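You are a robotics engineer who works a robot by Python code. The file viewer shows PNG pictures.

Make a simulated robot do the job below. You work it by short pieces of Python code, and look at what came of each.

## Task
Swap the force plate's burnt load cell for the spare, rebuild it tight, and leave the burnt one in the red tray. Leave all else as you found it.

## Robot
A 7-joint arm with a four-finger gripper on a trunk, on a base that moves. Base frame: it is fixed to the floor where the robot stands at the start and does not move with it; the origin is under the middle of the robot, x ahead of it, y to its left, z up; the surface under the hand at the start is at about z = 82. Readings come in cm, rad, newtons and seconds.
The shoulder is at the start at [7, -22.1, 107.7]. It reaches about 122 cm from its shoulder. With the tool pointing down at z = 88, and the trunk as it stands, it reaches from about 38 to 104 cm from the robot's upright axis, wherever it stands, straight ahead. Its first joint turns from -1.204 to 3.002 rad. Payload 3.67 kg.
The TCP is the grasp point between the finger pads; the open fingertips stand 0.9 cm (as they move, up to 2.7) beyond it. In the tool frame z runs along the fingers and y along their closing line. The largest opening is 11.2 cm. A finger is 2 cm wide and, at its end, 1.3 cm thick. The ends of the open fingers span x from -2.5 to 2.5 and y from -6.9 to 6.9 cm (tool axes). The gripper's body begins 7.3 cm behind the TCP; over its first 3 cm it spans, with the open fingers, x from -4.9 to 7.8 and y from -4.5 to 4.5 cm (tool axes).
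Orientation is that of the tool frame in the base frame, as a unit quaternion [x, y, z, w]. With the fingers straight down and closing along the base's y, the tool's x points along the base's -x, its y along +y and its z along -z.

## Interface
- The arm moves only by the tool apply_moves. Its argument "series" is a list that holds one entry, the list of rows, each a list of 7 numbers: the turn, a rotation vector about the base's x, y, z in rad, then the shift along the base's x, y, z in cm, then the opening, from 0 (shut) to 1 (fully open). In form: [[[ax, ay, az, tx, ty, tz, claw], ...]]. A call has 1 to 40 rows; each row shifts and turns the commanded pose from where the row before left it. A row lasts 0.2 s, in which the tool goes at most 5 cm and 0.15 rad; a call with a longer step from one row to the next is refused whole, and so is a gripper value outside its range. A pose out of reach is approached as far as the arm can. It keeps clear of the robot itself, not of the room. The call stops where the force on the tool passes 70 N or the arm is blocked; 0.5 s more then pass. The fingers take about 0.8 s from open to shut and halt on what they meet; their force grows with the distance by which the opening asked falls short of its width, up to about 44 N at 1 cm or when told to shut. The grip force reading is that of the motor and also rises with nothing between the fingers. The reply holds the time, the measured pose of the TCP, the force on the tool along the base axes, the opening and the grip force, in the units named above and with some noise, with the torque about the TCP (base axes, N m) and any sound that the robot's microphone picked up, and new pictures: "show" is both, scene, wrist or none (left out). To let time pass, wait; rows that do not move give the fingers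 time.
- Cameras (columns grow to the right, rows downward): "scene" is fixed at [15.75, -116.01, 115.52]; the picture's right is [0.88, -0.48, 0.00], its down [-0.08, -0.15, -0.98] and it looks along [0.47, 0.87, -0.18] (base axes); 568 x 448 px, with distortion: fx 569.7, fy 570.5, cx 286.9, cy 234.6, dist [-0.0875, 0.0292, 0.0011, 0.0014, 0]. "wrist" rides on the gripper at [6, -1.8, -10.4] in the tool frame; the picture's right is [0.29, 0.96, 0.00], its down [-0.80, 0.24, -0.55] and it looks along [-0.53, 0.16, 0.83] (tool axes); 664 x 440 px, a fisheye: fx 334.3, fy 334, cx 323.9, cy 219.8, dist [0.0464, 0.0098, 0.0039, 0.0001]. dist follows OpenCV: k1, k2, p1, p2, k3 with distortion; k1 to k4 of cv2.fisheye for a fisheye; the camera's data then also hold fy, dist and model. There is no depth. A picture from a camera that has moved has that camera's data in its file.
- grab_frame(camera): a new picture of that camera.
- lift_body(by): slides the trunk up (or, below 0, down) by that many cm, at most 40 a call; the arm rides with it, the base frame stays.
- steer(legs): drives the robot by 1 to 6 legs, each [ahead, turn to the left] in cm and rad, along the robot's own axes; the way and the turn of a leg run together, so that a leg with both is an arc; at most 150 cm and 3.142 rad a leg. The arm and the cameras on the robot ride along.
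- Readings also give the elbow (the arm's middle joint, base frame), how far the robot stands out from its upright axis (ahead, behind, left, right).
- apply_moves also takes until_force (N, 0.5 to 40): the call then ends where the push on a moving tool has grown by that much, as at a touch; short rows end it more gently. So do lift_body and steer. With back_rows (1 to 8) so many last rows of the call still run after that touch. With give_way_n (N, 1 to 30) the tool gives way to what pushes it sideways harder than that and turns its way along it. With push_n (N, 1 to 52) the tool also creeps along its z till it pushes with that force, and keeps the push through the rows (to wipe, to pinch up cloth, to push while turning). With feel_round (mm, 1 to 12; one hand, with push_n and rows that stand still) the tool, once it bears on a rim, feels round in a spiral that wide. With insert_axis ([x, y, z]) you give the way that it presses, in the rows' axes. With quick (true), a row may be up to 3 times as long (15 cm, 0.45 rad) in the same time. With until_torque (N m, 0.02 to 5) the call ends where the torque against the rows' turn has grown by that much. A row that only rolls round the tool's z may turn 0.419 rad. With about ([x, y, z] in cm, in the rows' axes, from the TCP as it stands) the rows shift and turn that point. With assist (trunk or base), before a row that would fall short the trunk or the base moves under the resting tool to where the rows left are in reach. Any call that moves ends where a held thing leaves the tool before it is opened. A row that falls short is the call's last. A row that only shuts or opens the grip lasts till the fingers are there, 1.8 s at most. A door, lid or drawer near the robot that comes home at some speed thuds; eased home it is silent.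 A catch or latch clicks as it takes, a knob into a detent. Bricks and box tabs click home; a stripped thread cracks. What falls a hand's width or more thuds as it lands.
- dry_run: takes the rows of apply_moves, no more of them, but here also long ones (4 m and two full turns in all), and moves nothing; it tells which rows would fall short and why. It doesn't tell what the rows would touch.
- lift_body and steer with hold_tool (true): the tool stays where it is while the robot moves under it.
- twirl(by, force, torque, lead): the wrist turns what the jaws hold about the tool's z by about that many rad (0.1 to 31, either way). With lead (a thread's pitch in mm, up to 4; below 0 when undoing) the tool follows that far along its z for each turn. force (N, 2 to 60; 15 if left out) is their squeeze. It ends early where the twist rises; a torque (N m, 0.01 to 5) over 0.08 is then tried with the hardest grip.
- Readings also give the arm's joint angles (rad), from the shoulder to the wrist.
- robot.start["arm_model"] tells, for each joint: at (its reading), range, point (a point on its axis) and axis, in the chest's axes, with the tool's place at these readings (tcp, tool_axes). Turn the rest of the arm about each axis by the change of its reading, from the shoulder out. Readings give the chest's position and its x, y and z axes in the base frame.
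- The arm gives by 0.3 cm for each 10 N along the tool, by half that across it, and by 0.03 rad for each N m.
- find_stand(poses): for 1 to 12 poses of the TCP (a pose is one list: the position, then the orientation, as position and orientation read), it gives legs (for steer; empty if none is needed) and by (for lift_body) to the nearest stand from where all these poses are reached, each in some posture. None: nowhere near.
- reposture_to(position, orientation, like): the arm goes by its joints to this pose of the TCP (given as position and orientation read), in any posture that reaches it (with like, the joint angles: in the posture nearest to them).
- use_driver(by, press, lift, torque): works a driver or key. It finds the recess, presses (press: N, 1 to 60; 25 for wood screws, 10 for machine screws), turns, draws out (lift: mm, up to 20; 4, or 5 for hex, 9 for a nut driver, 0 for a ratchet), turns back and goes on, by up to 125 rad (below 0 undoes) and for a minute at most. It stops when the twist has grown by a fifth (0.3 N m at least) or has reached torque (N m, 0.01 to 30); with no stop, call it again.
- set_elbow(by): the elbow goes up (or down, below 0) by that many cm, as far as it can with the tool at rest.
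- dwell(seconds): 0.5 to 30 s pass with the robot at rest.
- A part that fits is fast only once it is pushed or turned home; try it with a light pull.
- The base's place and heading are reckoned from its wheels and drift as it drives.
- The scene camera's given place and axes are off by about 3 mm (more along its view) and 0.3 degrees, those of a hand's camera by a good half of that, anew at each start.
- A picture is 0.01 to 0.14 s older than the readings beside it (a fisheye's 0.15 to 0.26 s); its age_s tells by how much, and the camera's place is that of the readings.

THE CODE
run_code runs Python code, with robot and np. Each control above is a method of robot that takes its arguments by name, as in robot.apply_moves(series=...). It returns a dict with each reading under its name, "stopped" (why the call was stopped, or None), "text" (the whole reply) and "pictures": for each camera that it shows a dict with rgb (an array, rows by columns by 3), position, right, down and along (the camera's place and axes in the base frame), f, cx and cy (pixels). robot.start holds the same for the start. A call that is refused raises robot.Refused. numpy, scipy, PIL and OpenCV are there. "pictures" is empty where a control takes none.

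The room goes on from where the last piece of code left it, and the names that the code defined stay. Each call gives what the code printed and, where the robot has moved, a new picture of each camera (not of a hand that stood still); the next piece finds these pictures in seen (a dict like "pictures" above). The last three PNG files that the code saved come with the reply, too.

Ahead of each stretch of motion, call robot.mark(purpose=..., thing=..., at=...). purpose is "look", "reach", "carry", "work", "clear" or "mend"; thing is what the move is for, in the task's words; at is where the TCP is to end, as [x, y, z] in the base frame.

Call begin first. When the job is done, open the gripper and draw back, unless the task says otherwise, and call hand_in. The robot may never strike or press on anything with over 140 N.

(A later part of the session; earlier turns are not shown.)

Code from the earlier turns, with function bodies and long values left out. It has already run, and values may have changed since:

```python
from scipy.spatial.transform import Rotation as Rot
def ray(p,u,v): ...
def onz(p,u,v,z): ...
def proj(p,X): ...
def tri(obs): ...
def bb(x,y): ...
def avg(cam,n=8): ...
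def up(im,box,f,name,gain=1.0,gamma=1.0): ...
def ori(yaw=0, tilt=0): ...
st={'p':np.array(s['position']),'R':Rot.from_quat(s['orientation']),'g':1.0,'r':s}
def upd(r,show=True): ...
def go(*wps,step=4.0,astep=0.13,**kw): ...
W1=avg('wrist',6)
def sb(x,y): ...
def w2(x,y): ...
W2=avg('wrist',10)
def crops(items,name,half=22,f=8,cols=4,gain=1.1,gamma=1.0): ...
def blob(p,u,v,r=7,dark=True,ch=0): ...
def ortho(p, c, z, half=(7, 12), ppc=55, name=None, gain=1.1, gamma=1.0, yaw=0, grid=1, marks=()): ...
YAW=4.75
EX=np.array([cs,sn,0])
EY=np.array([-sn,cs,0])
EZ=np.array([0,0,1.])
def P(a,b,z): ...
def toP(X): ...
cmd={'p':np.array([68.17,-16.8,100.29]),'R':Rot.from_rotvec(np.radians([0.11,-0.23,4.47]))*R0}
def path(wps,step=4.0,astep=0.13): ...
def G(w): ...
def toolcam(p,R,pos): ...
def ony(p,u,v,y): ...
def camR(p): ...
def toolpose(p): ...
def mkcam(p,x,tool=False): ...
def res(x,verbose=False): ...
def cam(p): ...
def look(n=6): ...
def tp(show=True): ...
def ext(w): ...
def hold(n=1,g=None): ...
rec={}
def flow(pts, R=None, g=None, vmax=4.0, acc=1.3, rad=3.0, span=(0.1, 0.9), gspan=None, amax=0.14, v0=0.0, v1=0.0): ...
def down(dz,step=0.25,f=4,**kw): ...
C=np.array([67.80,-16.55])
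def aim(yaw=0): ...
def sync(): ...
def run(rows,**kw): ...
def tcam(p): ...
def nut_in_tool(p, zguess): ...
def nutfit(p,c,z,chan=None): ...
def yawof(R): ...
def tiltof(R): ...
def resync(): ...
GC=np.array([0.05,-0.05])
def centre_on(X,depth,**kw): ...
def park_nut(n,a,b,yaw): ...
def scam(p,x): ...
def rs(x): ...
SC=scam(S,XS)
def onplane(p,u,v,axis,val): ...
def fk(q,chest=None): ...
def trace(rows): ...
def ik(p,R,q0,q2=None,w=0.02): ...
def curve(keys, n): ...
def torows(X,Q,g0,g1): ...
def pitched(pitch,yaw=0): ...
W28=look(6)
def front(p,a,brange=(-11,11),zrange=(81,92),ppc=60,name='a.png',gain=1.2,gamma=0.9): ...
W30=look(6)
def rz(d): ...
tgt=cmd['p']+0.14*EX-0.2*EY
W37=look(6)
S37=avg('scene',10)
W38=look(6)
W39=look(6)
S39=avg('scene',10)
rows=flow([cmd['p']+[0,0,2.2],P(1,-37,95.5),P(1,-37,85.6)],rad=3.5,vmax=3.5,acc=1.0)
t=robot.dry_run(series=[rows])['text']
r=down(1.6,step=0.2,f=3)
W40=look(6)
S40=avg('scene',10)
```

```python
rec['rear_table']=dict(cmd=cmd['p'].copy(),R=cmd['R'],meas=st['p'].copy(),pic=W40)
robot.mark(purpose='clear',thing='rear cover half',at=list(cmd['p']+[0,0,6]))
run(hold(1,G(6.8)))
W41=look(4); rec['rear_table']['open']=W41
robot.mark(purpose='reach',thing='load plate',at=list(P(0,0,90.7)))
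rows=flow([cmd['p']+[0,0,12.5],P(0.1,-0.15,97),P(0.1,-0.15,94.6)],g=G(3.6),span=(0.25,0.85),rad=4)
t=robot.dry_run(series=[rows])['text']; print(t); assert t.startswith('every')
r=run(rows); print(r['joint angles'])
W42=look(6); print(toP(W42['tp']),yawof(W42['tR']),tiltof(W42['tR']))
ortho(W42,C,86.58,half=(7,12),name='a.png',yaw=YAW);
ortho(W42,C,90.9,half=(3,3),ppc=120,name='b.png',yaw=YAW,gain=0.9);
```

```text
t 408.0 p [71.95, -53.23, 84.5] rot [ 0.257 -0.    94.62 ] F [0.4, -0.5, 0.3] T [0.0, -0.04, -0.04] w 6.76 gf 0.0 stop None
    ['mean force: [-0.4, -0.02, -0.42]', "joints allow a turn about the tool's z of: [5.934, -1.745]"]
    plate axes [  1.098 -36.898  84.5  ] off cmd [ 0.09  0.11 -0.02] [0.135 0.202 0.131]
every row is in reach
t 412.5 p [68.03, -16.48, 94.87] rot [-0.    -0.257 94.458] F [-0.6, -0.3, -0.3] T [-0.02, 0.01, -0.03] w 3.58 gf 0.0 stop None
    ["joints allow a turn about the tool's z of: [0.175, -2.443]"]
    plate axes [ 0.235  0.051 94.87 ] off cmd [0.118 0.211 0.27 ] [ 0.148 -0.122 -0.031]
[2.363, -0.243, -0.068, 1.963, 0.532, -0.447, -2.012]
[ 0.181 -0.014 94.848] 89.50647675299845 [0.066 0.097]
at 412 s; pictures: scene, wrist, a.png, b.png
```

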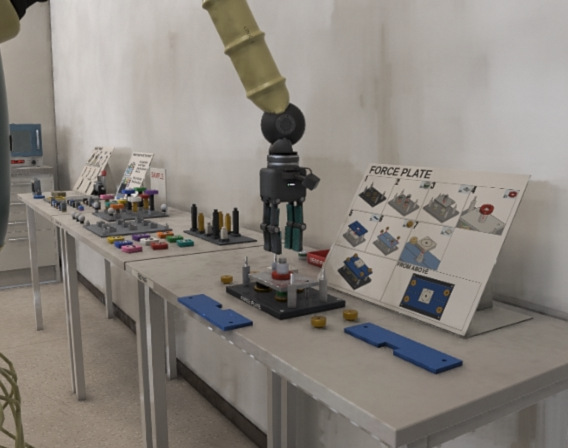

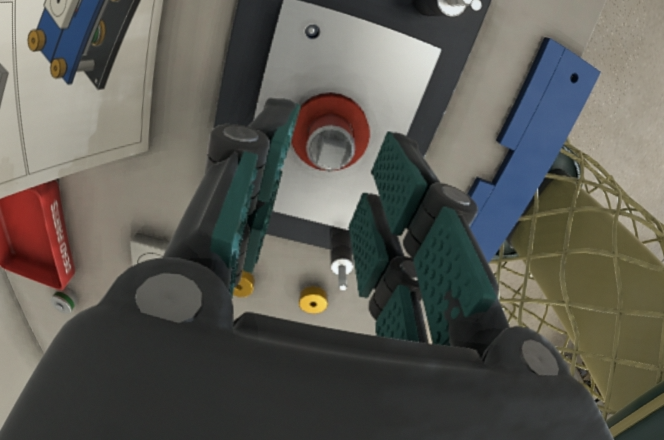

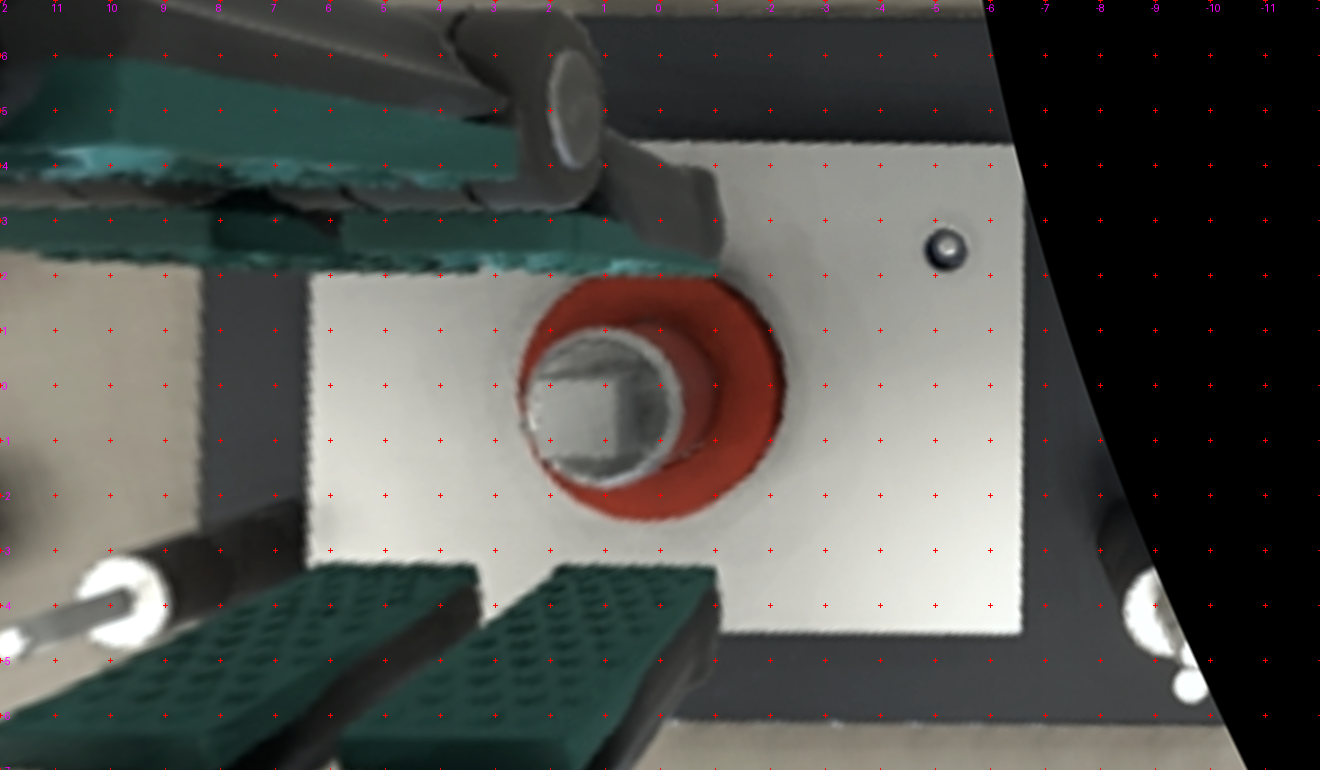

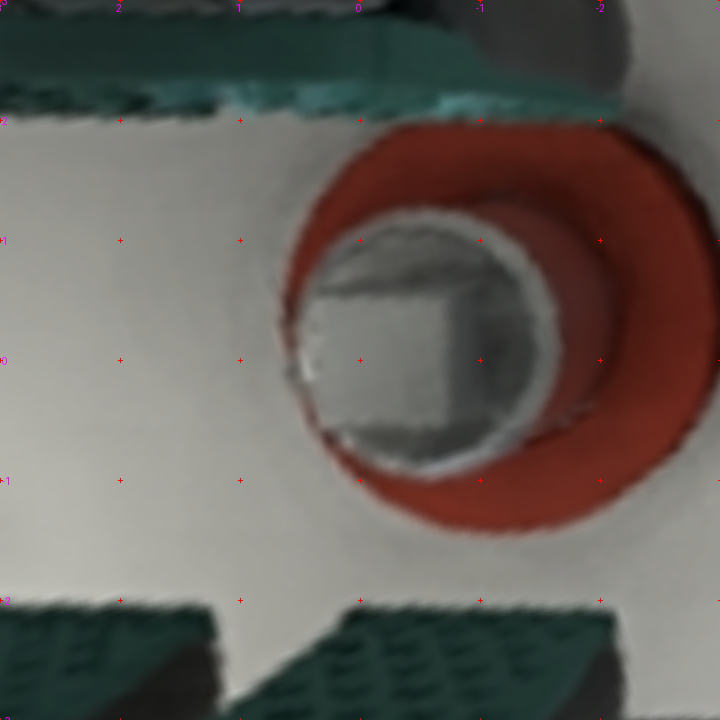

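```python
tgt=cmd['p']-0.23*EX-0.09*EY-(94.85-90.8)*EZ
r=go((tgt+[0,0,2.4],None,G(3.5),0.9),(tgt,None,None,0.5),until_force=5)
assert not r['stopped']
W43=look(4)
robot.mark(purpose='carry',thing='load plate',at=list(P(0,0,94)))
run(hold(2,G(1.0)))
W44=look(6)
rec['plate_seat']=dict(cmd=cmd['p'].copy(),R=cmd['R'],meas=st['p'].copy(),pic=W44,Rm=st['R'])
up(np.concatenate([W43['rgb'][:330,200:540],W44['rgb'][:330,200:540]],1),(0,0,680,330),2,'a.png',1.0)
```

```text
t 414.5 p [67.82, -16.69, 90.83] rot [-0.    -0.129 94.458] F [1.1, 0.3, -0.3] T [-0.02, 0.02, 0.02] w 3.52 gf 0.1 stop None
    ["joints allow a turn about the tool's z of: [0.524, -2.443]"]
    plate axes [ 0.008 -0.141 90.83 ] off cmd [0.13 0.11 0.28] [ 0.064 -0.044 -0.031]
t 415.3 p [67.87, -16.7, 90.82] rot [-0.    -0.257 94.296] F [1.3, 0.7, 0.7] T [-0.01, -0.03, 0.01] w 2.15 gf 43.8 stop None
    ['mean force: [0.92, 0.6, 0.03]', "joints allow a turn about the tool's z of: [0.524, -2.443]"]
    plate axes [ 0.057 -0.155 90.82 ] off cmd [0.18 0.1  0.27] [ 0.148 -0.122 -0.193]
at 415 s; pictures: scene, wrist, a.png
```

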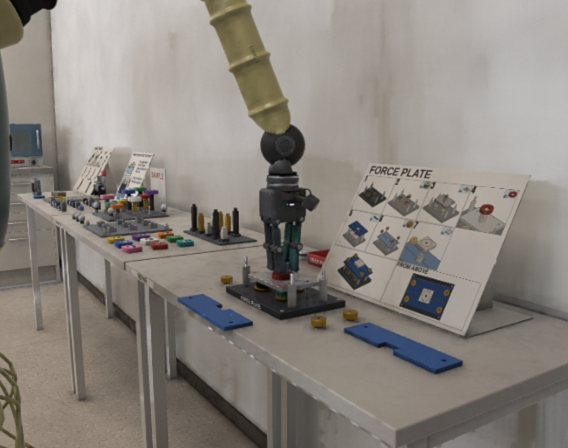

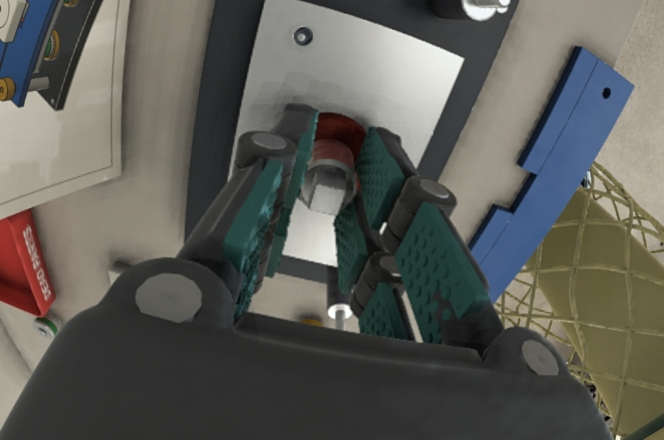

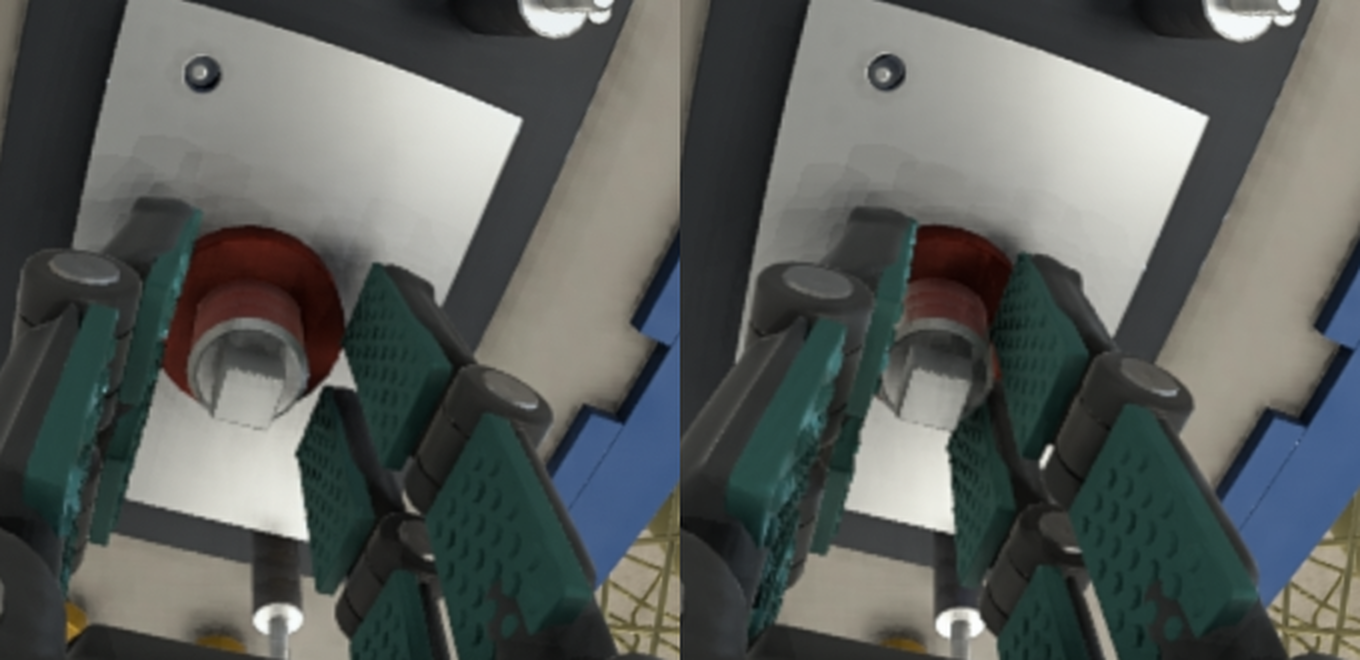

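```python
cmd['p']=cmd['p']+np.array([0.15,0.12,0.27]); rec['plate_seat']['cmd']=cmd['p'].copy()
r=go((cmd['p']+[0,0,1.2],None,None,0.3),(cmd['p']+[0,0,2.4],None,None,0.5),until_force=12)
W45=look(6)
rec['plate_above']=dict(cmd=cmd['p'].copy(),R=cmd['R'],meas=st['p'].copy(),pic=W45,Rm=st['R'])
up(np.concatenate([W44['rgb'][:330,200:540],W45['rgb'][:330,200:540]],1),(0,0,680,330),2,'a.png',1.0)
S45=avg('scene',10); up(S45['rgb'],(230,240,340,320),9,'c.png',1.3,0.8)
```

```text
t 417.1 p [67.68, -16.87, 92.94] rot [-0.    -0.129 94.458] F [-0.3, 0.4, -2.1] T [-0.01, -0.02, 0.03] w 2.13 gf 44.5 stop None
    ["joints allow a turn about the tool's z of: [0.349, -2.443]"]
    plate axes [-0.146 -0.309 92.94 ] off cmd [-0.16 -0.19 -0.28] [ 0.064 -0.044 -0.031]
at 417 s; pictures: scene, wrist, a.png, c.png
```

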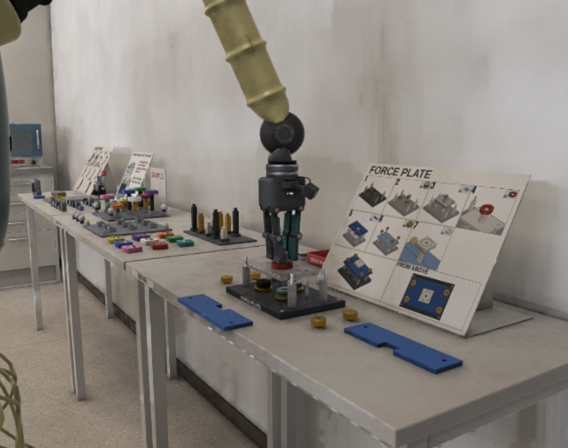

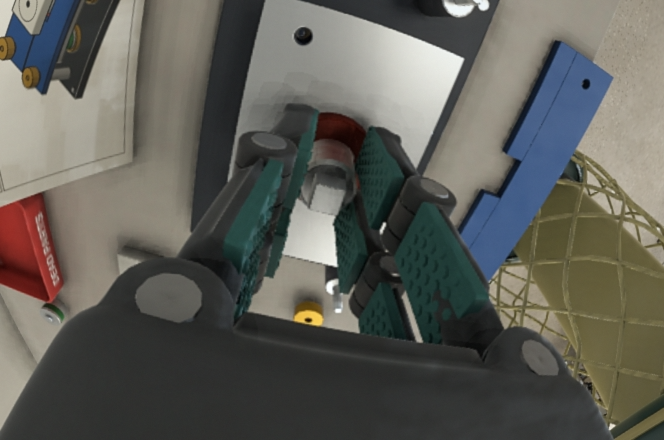

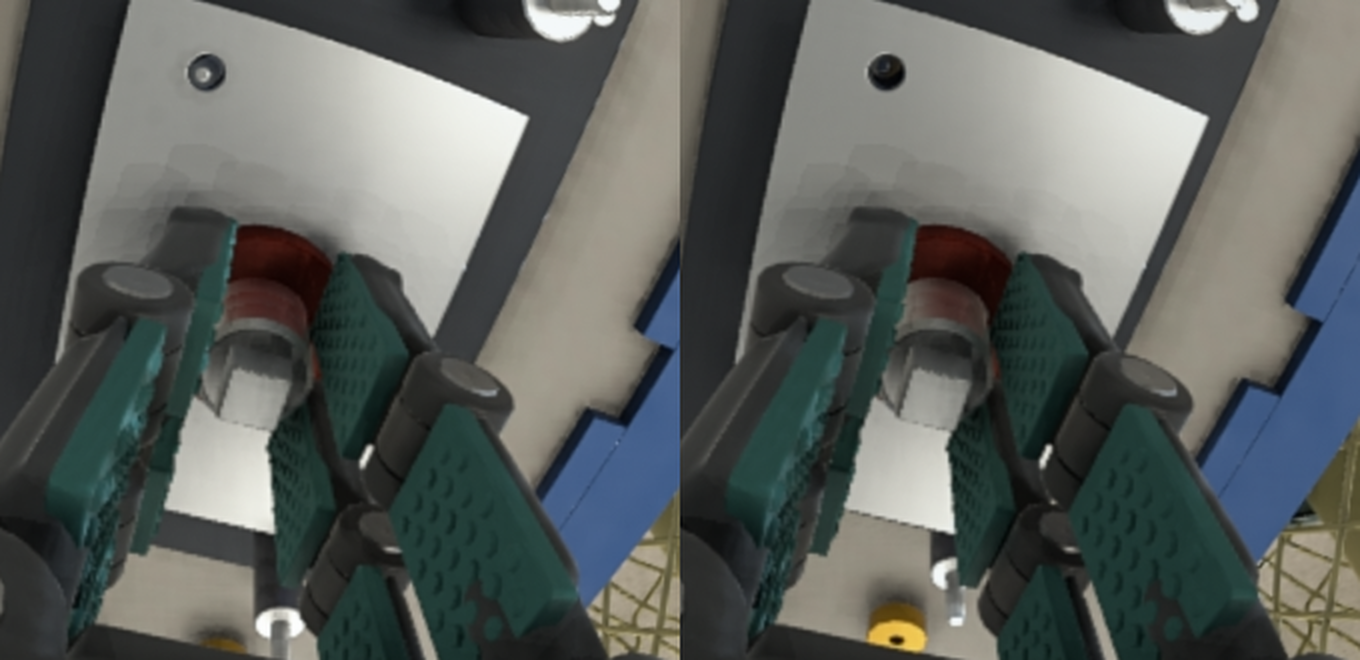

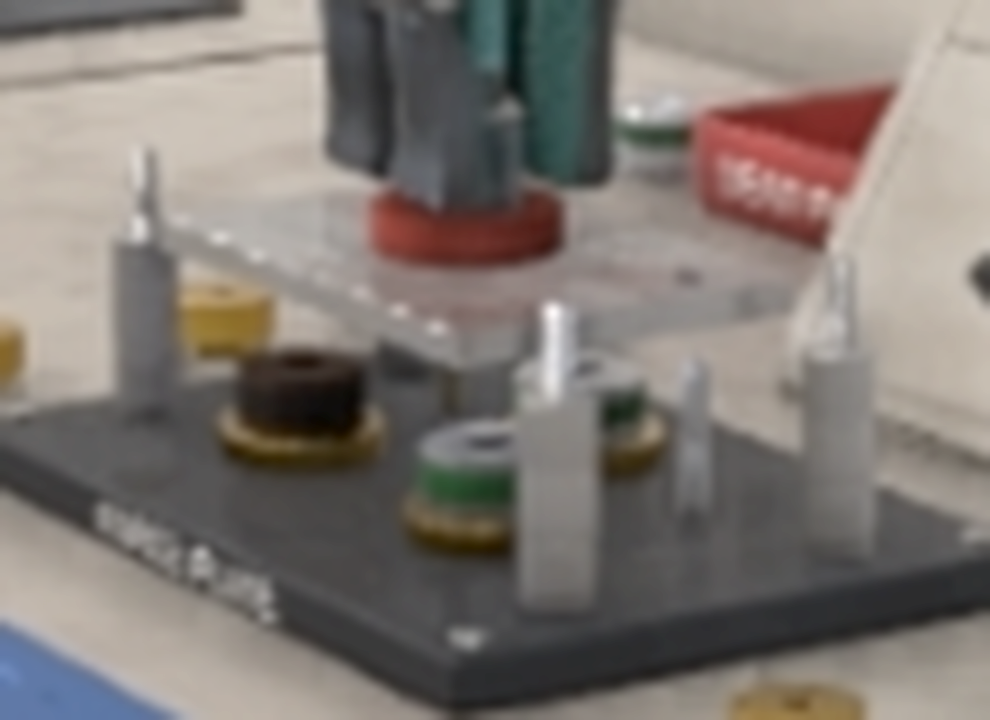

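```python
d=np.array([0.15,0.12,0.27]); cmd['p']=cmd['p']-d; rec['plate_seat']['cmd']-=d; rec['plate_above']['cmd']-=d
robot.mark(purpose='carry',thing='load plate',at=list(P(-2,28,87)))
rows=flow([cmd['p']+[0,0,4.6],P(-2,28,97.5),P(-2,28,88)],rad=3,vmax=3.5,acc=1.0)
t=robot.dry_run(series=[rows+[[0,0,0,0,0,-1.5,0.1]]])['text']; print(t); assert t.startswith('every')
r=run(rows); print(r['joint angles'])
r=down(1.6,step=0.2,f=4)
W46=look(6); print(toP(W46['tp']),yawof(W46['tR']),tiltof(W46['tR']))
S46=avg('scene',10); up(S46['rgb'],(180,230,350,320),7,'c.png',1.3,0.8)
```

```text
every row is in reach
t 423.0 p [63.47, 11.57, 88.03] rot [-0.    -0.129 94.458] F [0.8, 0.5, -3.6] T [-0.02, 0.01, -0.01] w 2.13 gf 43.7 stop None
    ["joints allow a turn about the tool's z of: [1.396, -2.793]"]
    plate axes [-1.987 28.382 88.03 ] off cmd [-0.018  0.382  0.03 ] [ 0.064 -0.044 -0.031]
[2.128, -0.129, 0.586, 1.815, -0.901, -0.553, -0.393]
t 424.9 p [63.47, 11.51, 86.83] rot [-0.    -0.    94.458] F [-0.4, -0.6, -1.8] T [0.04, -0.06, 0.0] w 2.13 gf 43.8 stop stopped in row 7: the force on the tool changed by as much as was asked; the commanded pose now lies on the row's line, as far along as the tool got
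    ["joints allow a turn about the tool's z of: [1.396, -2.793]", "stopped in row 7: the force on the tool changed by as much as was asked; the commanded pose now lies on the row's line, as far along as the tool got"]
    plate axes [-1.992 28.322 86.83 ] off cmd [-0.018  0.322  0.   ] [-0.02   0.034 -0.031]
[-1.911 28.252 87.025] 89.53725831176905 [ 0.043 -0.032]
at 425 s; pictures: scene, wrist, c.png
```

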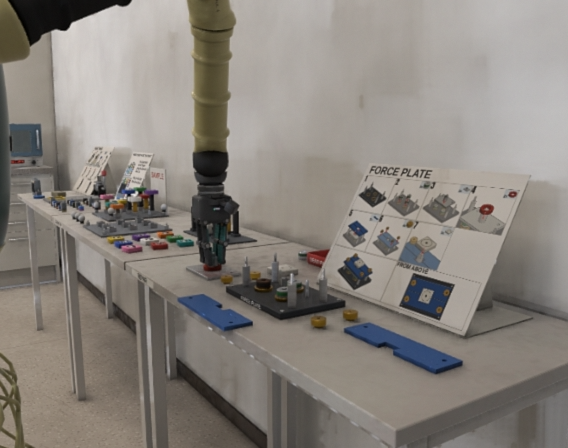

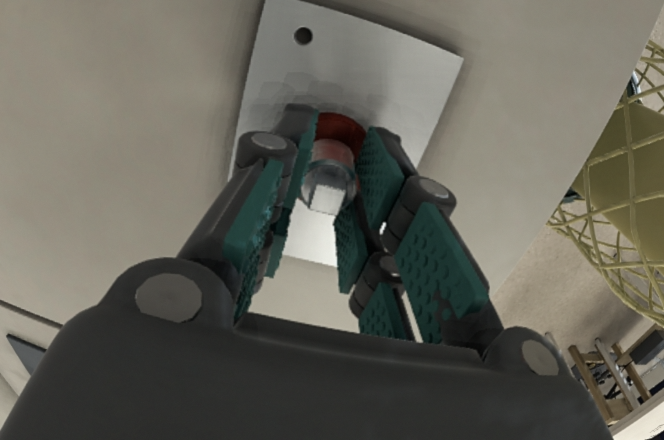

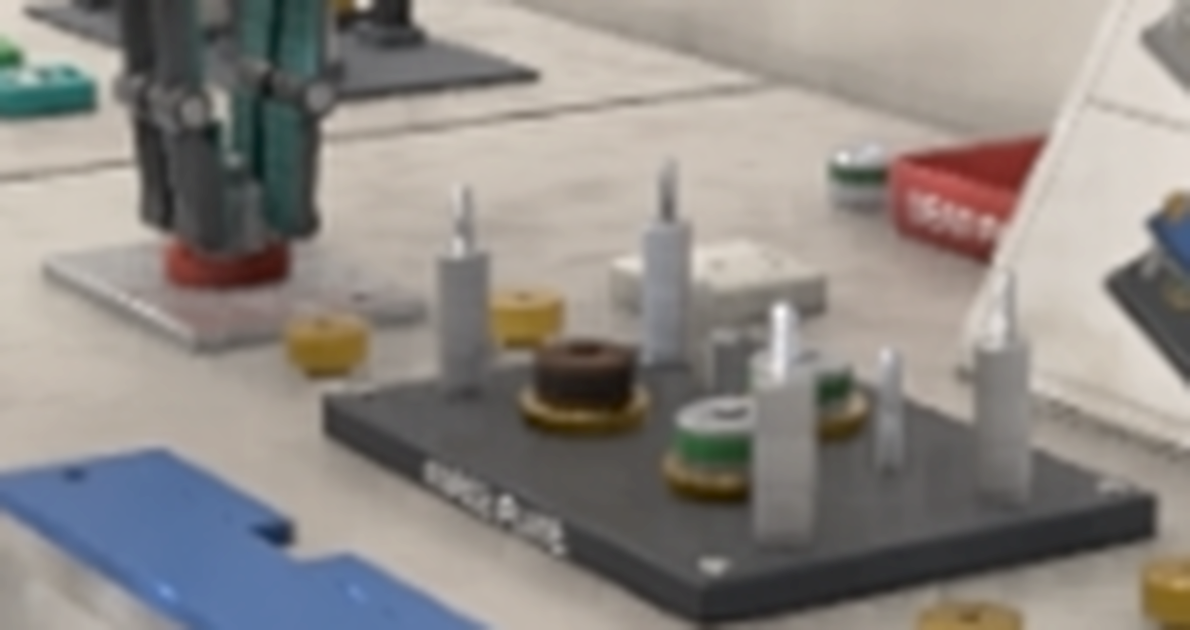

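```python
rec['plate_table']=dict(cmd=cmd['p'].copy(),R=cmd['R'],meas=st['p'].copy(),pic=W46)
def s7(x,y): return (180+(x+.5)/7-.5,230+(y+.5)/7-.5)
print(onplane(SC,*s7(587,353),2,85.5),onplane(SC,*s7(730,413),2,85.5))
robot.mark(purpose='clear',thing='load plate',at=list(cmd['p']+[0,0,6]))
run(hold(1,G(3.6)))
rec['plate_table']['open']=look(4)
robot.mark(purpose='reach',thing='burnt load cell',at=list(P(-2,4,87)))
rows=flow([cmd['p']+[0,0,9],P(-2,4,95.8),P(-2,4,93.5)],g=G(3.8),span=(0.25,0.85),rad=3)
t=robot.dry_run(series=[rows])['text']; print(t); assert t.startswith('every')
r=run(rows); print(r['joint angles'])
W47=look(6); print(toP(W47['tp']),yawof(W47['tR']),tiltof(W47['tR']))
ortho(W47,C,85.5,half=(7,12),name='a.png',yaw=YAW,gain=1.2,gamma=0.8);
up(W47['rgb'],(160,0,520,300),4,'b.png',1.2,0.8)
```

```text
[-2.268  3.774 85.5  ] [-2.274 -4.121 85.5  ]
t 425.5 p [63.43, 11.46, 86.96] rot [-0.    -0.129 94.458] F [-0.2, -0.7, -0.4] T [-0.04, -0.02, -0.04] w 3.6 gf 0.0 stop None
    ['mean force: [0.1, 0.03, -0.5]', "joints allow a turn about the tool's z of: [1.396, -2.793]"]
    plate axes [-2.036 28.276 86.96 ] off cmd [-0.058  0.272  0.13 ] [ 0.064 -0.044 -0.031]
every row is in reach
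t 428.3 p [65.37, -12.44, 94.02] rot [-0.    -0.    94.458] F [0.1, 0.8, 0.6] T [-0.02, -0.01, -0.01] w 3.66 gf 0.1 stop None
    ["joints allow a turn about the tool's z of: [3.665, -2.443]"]
    plate axes [-2.081  4.297 94.02 ] off cmd [-0.106  0.289  0.52 ] [-0.02   0.034 -0.031]
[2.271, 0.258, 0.407, 2.007, -0.997, -0.572, -0.649]
[-1.804  4.134 93.855] 89.52649842187697 [0.009 0.048]
at 428 s; pictures: scene, wrist, a.png, b.png
```

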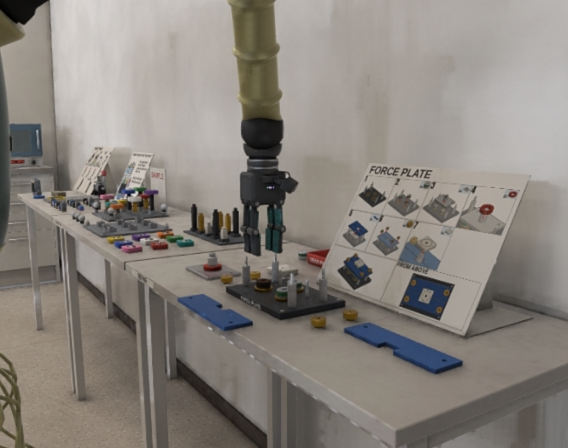

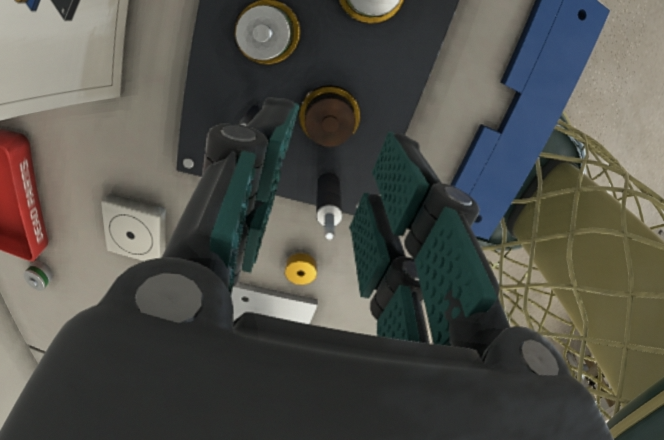

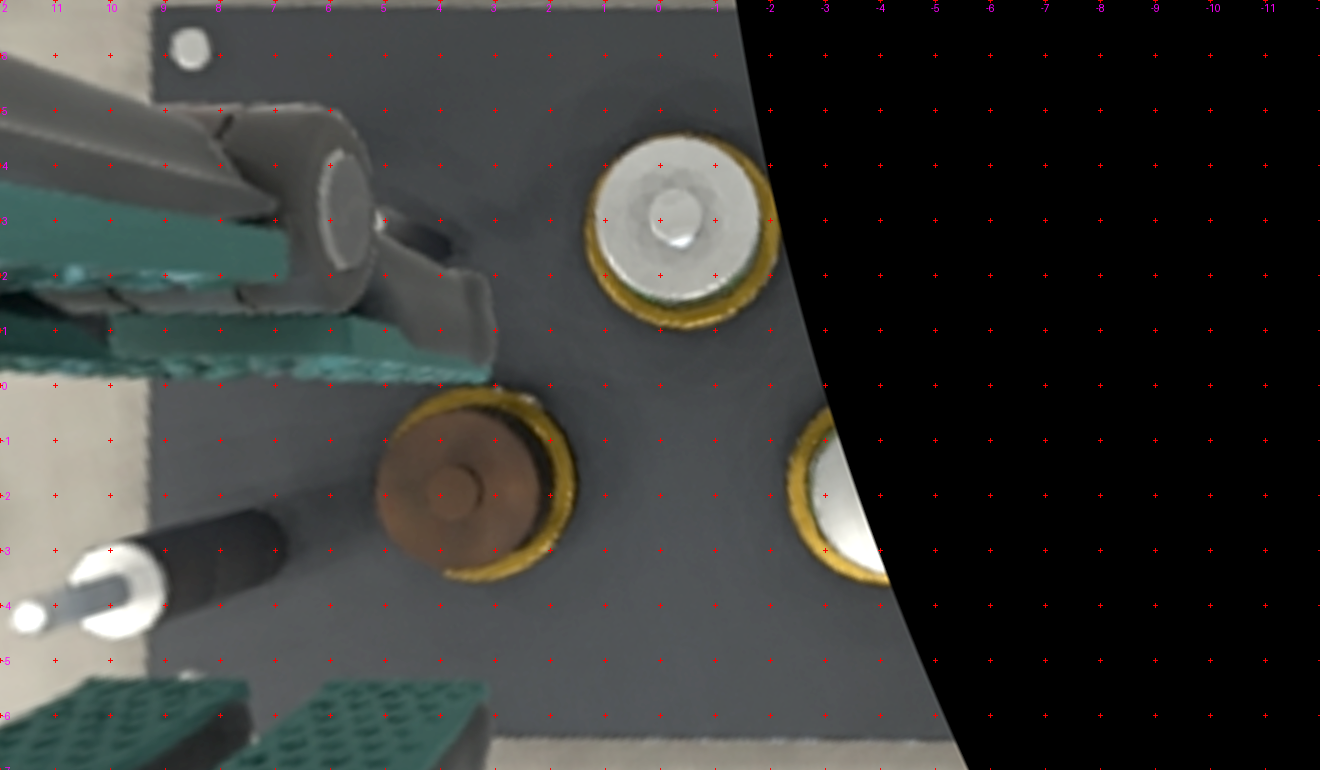

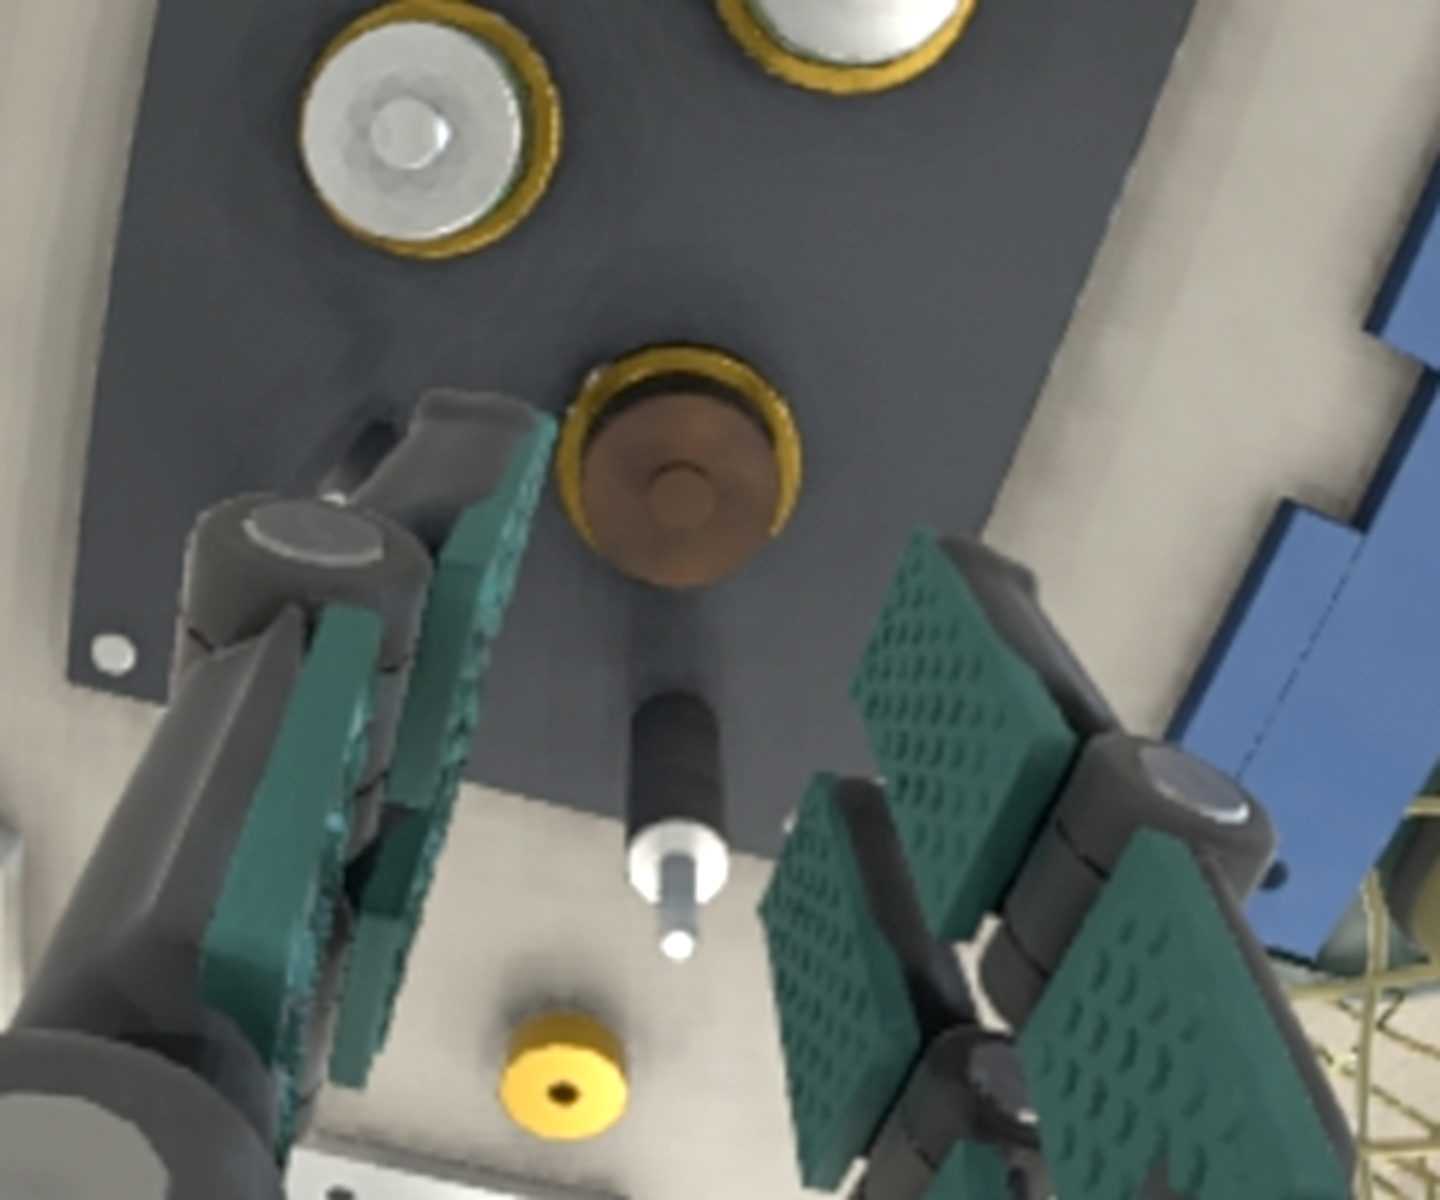

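```python
tgt=cmd['p']-0.13*EX-0.32*EY-(93.85-87.05)*EZ
r=go((tgt+[0,0,2.6],None,G(4.0),1.4),(tgt,None,None,0.5),until_force=5)
W48=look(6); print(toP(W48['tp']))
def tortho(p,z,half=(4,4),ppc=90,name='a.png',**kw):
    return ortho(tcam(p),(0,0),z,half=half,ppc=ppc,name=name,**kw)
tortho(W48,W48['tp'][2]-85.45,gain=1.3,gamma=0.7,marks=[(GC[0],GC[1],1.5)]);
S48=avg('scene',10); up(S48['rgb'],(230,240,340,320),9,'c.png',1.3,0.8)
```

```text
t 431.5 p [65.42, -12.94, 87.08] rot [-0.    -0.    94.458] F [-0.5, 0.1, 0.1] T [0.02, -0.01, 0.0] w 3.89 gf 0.0 stop None
    ["joints allow a turn about the tool's z of: [4.189, -2.618]"]
    plate axes [-2.073  3.795 87.08 ] off cmd [0.047 0.119 0.38 ] [-0.02   0.034 -0.031]
[-2.032  3.771 87.044]
at 432 s; pictures: scene, wrist, a.png, c.png
```

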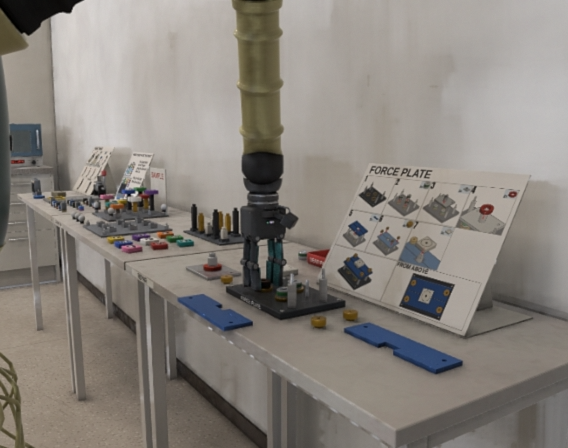

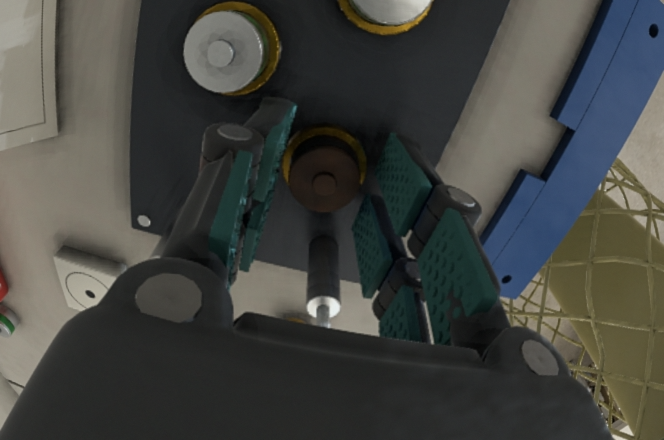

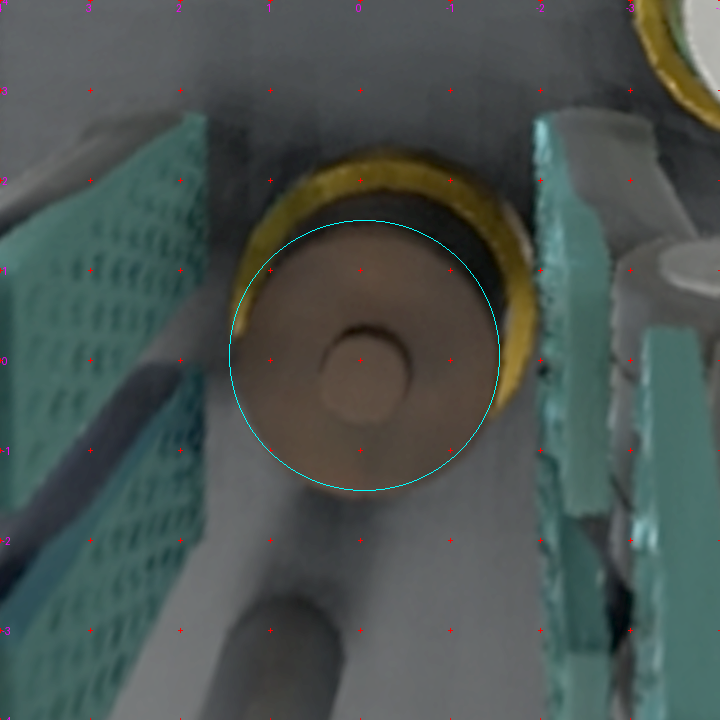

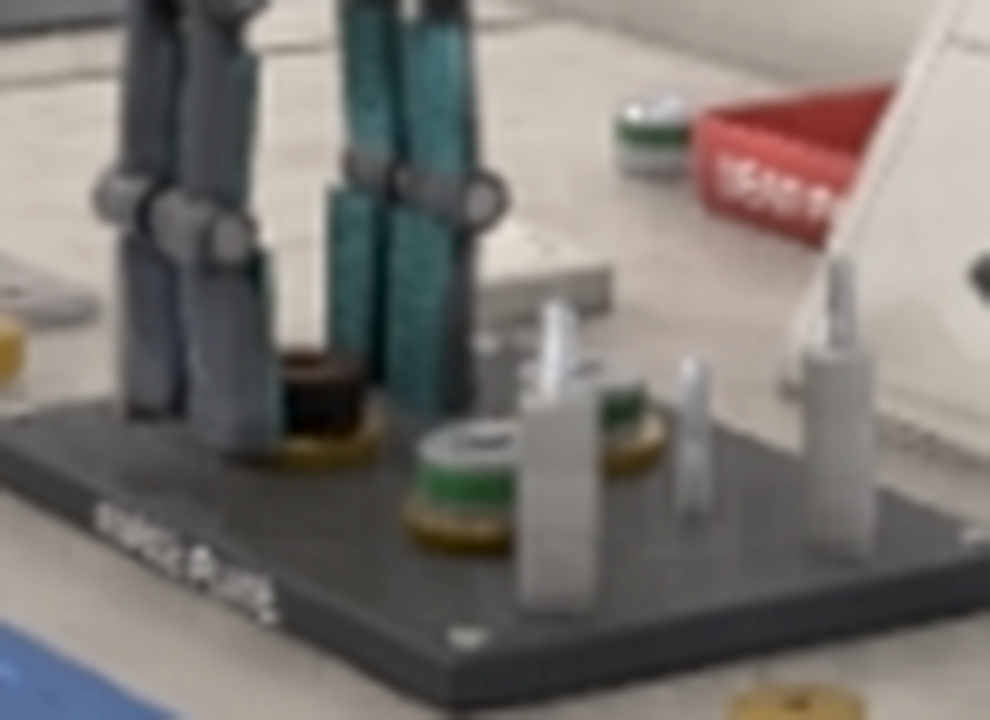

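```python
robot.mark(purpose='carry',thing='burnt load cell',at=list(P(-2,3.8,90)))
run([[0,0,0,*(0.05*EY),G(1.9)]]+hold(1,G(1.9)))
W49=look(6)
rec['cell_seat']=dict(cmd=cmd['p'].copy(),R=cmd['R'],meas=st['p'].copy(),pic=W49,Rm=st['R'])
r=go((cmd['p']+[0,0,1.0],None,None,0.25),(cmd['p']+[0,0,2.2],None,None,0.5),until_force=20)
W50=look(6)
rec['cell_above']=dict(cmd=cmd['p'].copy(),R=cmd['R'],meas=st['p'].copy(),pic=W50,Rm=st['R'])
up(np.concatenate([W49['rgb'][:330,170:510],W50['rgb'][:330,170:510]],1),(0,0,680,330),2,'a.png',1.2,0.8)
S50=avg('scene',10); up(S50['rgb'],(230,240,340,320),9,'c.png',1.3,0.8)
```

```text
t 432.3 p [65.42, -12.85, 87.08] rot [-0.    -0.    94.458] F [0.5, 0.3, -0.8] T [0.03, -0.02, -0.03] w 2.83 gf 36.9 stop None
    ["joints allow a turn about the tool's z of: [4.189, -2.618]"]
    plate axes [-2.065  3.884 87.08 ] off cmd [0.052 0.159 0.38 ] [-0.02   0.034 -0.031]
t 434.1 p [65.35, -12.97, 89.33] rot [-0.    -0.    94.458] F [-0.2, 0.9, -0.9] T [0.02, 0.03, -0.02] w 2.83 gf 37.1 stop None
    ["joints allow a turn about the tool's z of: [4.014, -2.618]"]
    plate axes [-2.145  3.771 89.33 ] off cmd [-0.018  0.039  0.43 ] [-0.02   0.034 -0.031]
at 434 s; pictures: scene, wrist, a.png, c.png
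```

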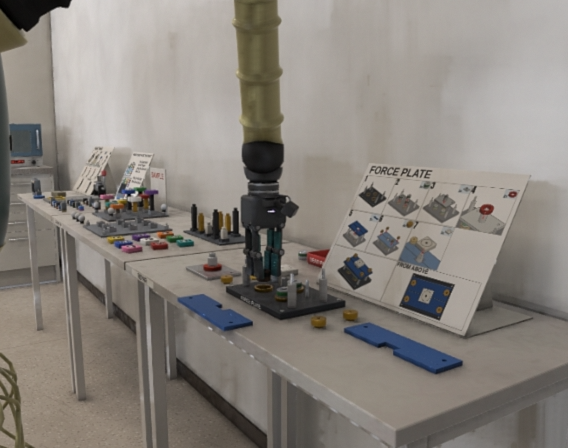

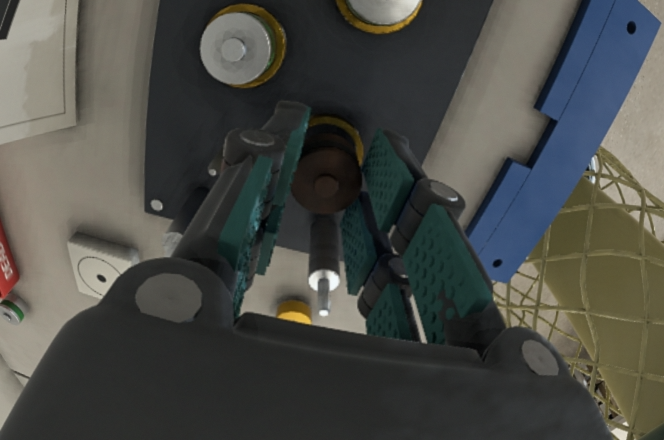

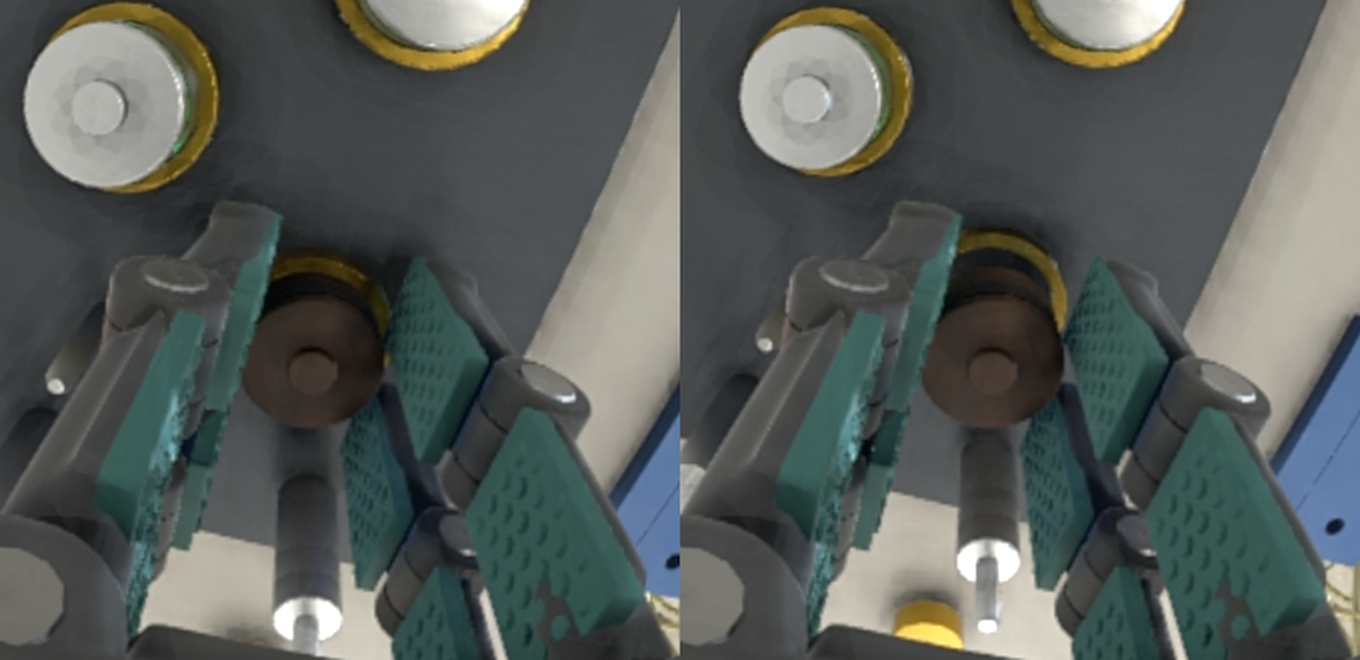

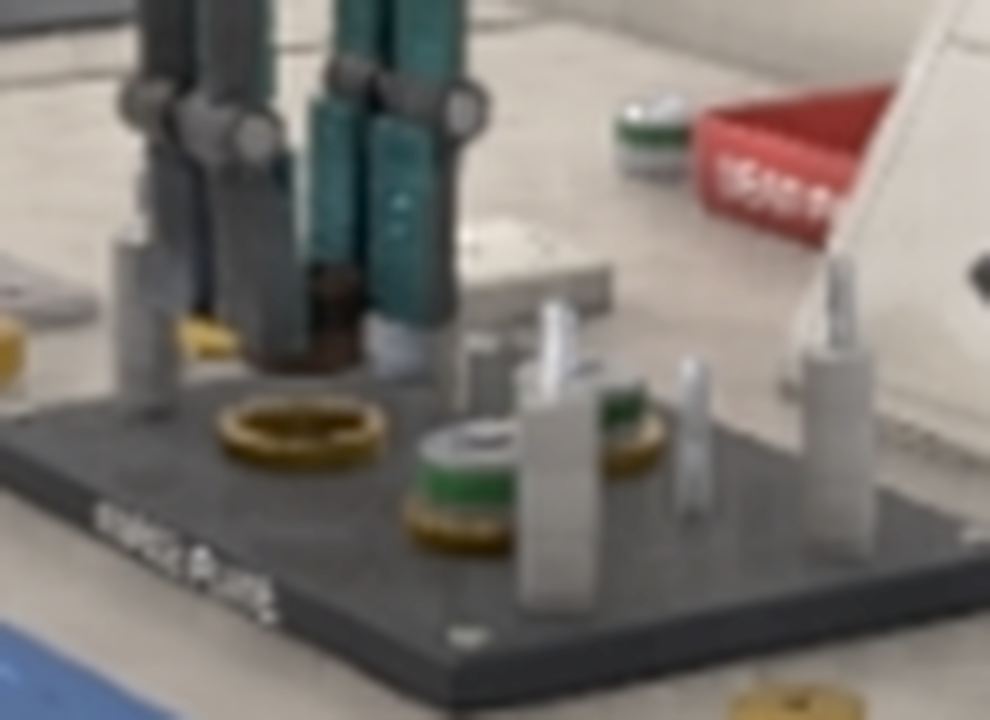

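```python
cmd['p'][2]+=0.4; rec['cell_seat']['cmd'][2]+=0.4; rec['cell_above']['cmd'][2]+=0.4
Xb,e=tri([(SC,369,163),(W30,173,78),(W28,187,72)]); print('board corner',Xb,toP(Xb),e)
for q_ in [(527,387),(706,420),(520,461),(676,489)]: print(toP(onz(cam(W1),*w2(*q_),84.8)))
print('spare',toP(tri([(cam(W1),380.7,221.3),(cam(W2),612.0,176.5),(W47,33.5,279)])[0]))
robot.mark(purpose='carry',thing='burnt load cell',at=list(P(27.5,18,86.1)))
rows=flow([cmd['p']+[0,0,7],P(27.5,18,96.3),P(27.5,18,90.5)],R=aim(15),span=(0.14,0.75),rad=3.5)
t=robot.dry_run(series=[rows+[[0,0,0,0,0,-4.6,0.1]]])['text']; print(t); assert t.startswith('every')
assert toP(Xb)[1]<8
r=run(rows); print(r['joint angles'],r['elbow'])
W51=look(6); print(toP(W51['tp']))
ortho(W51,P(27,22,0),84.8,half=(9,13),ppc=45,name='a.png',yaw=YAW);
```

```text
board corner [ 95.366  -7.903 108.521] [ 28.187   6.334 108.521] [array([0.6, 0.9]), array([-0.7,  0.2]), array([-0.9,  0.3])]
[22.935 11.651 84.8  ]
[22.612 24.011 84.8  ]
[32.43  11.493 84.8  ]
[32.094 24.083 84.8  ]
spare [26.092 29.219 83.192]
every row is in reach
t 437.9 p [93.85, 4.1, 90.53] rot [ 0.     0.115 19.697] F [-2.0, -0.1, -1.2] T [-0.05, -0.03, -0.04] w 2.83 gf 36.1 stop None
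    ["joints allow a turn about the tool's z of: [3.142, -3.316]"]
    plate axes [27.671 18.422 90.53 ] off cmd [0.135 0.435 0.03 ] [-0.02   0.113 -0.053]
[1.876, -0.12, 0.407, 0.984, -0.436, -0.956, 0.162] [57.46, -14.52, 137.64]
[27.67  18.345 90.446]
at 438 s; pictures: scene, wrist, a.png
```

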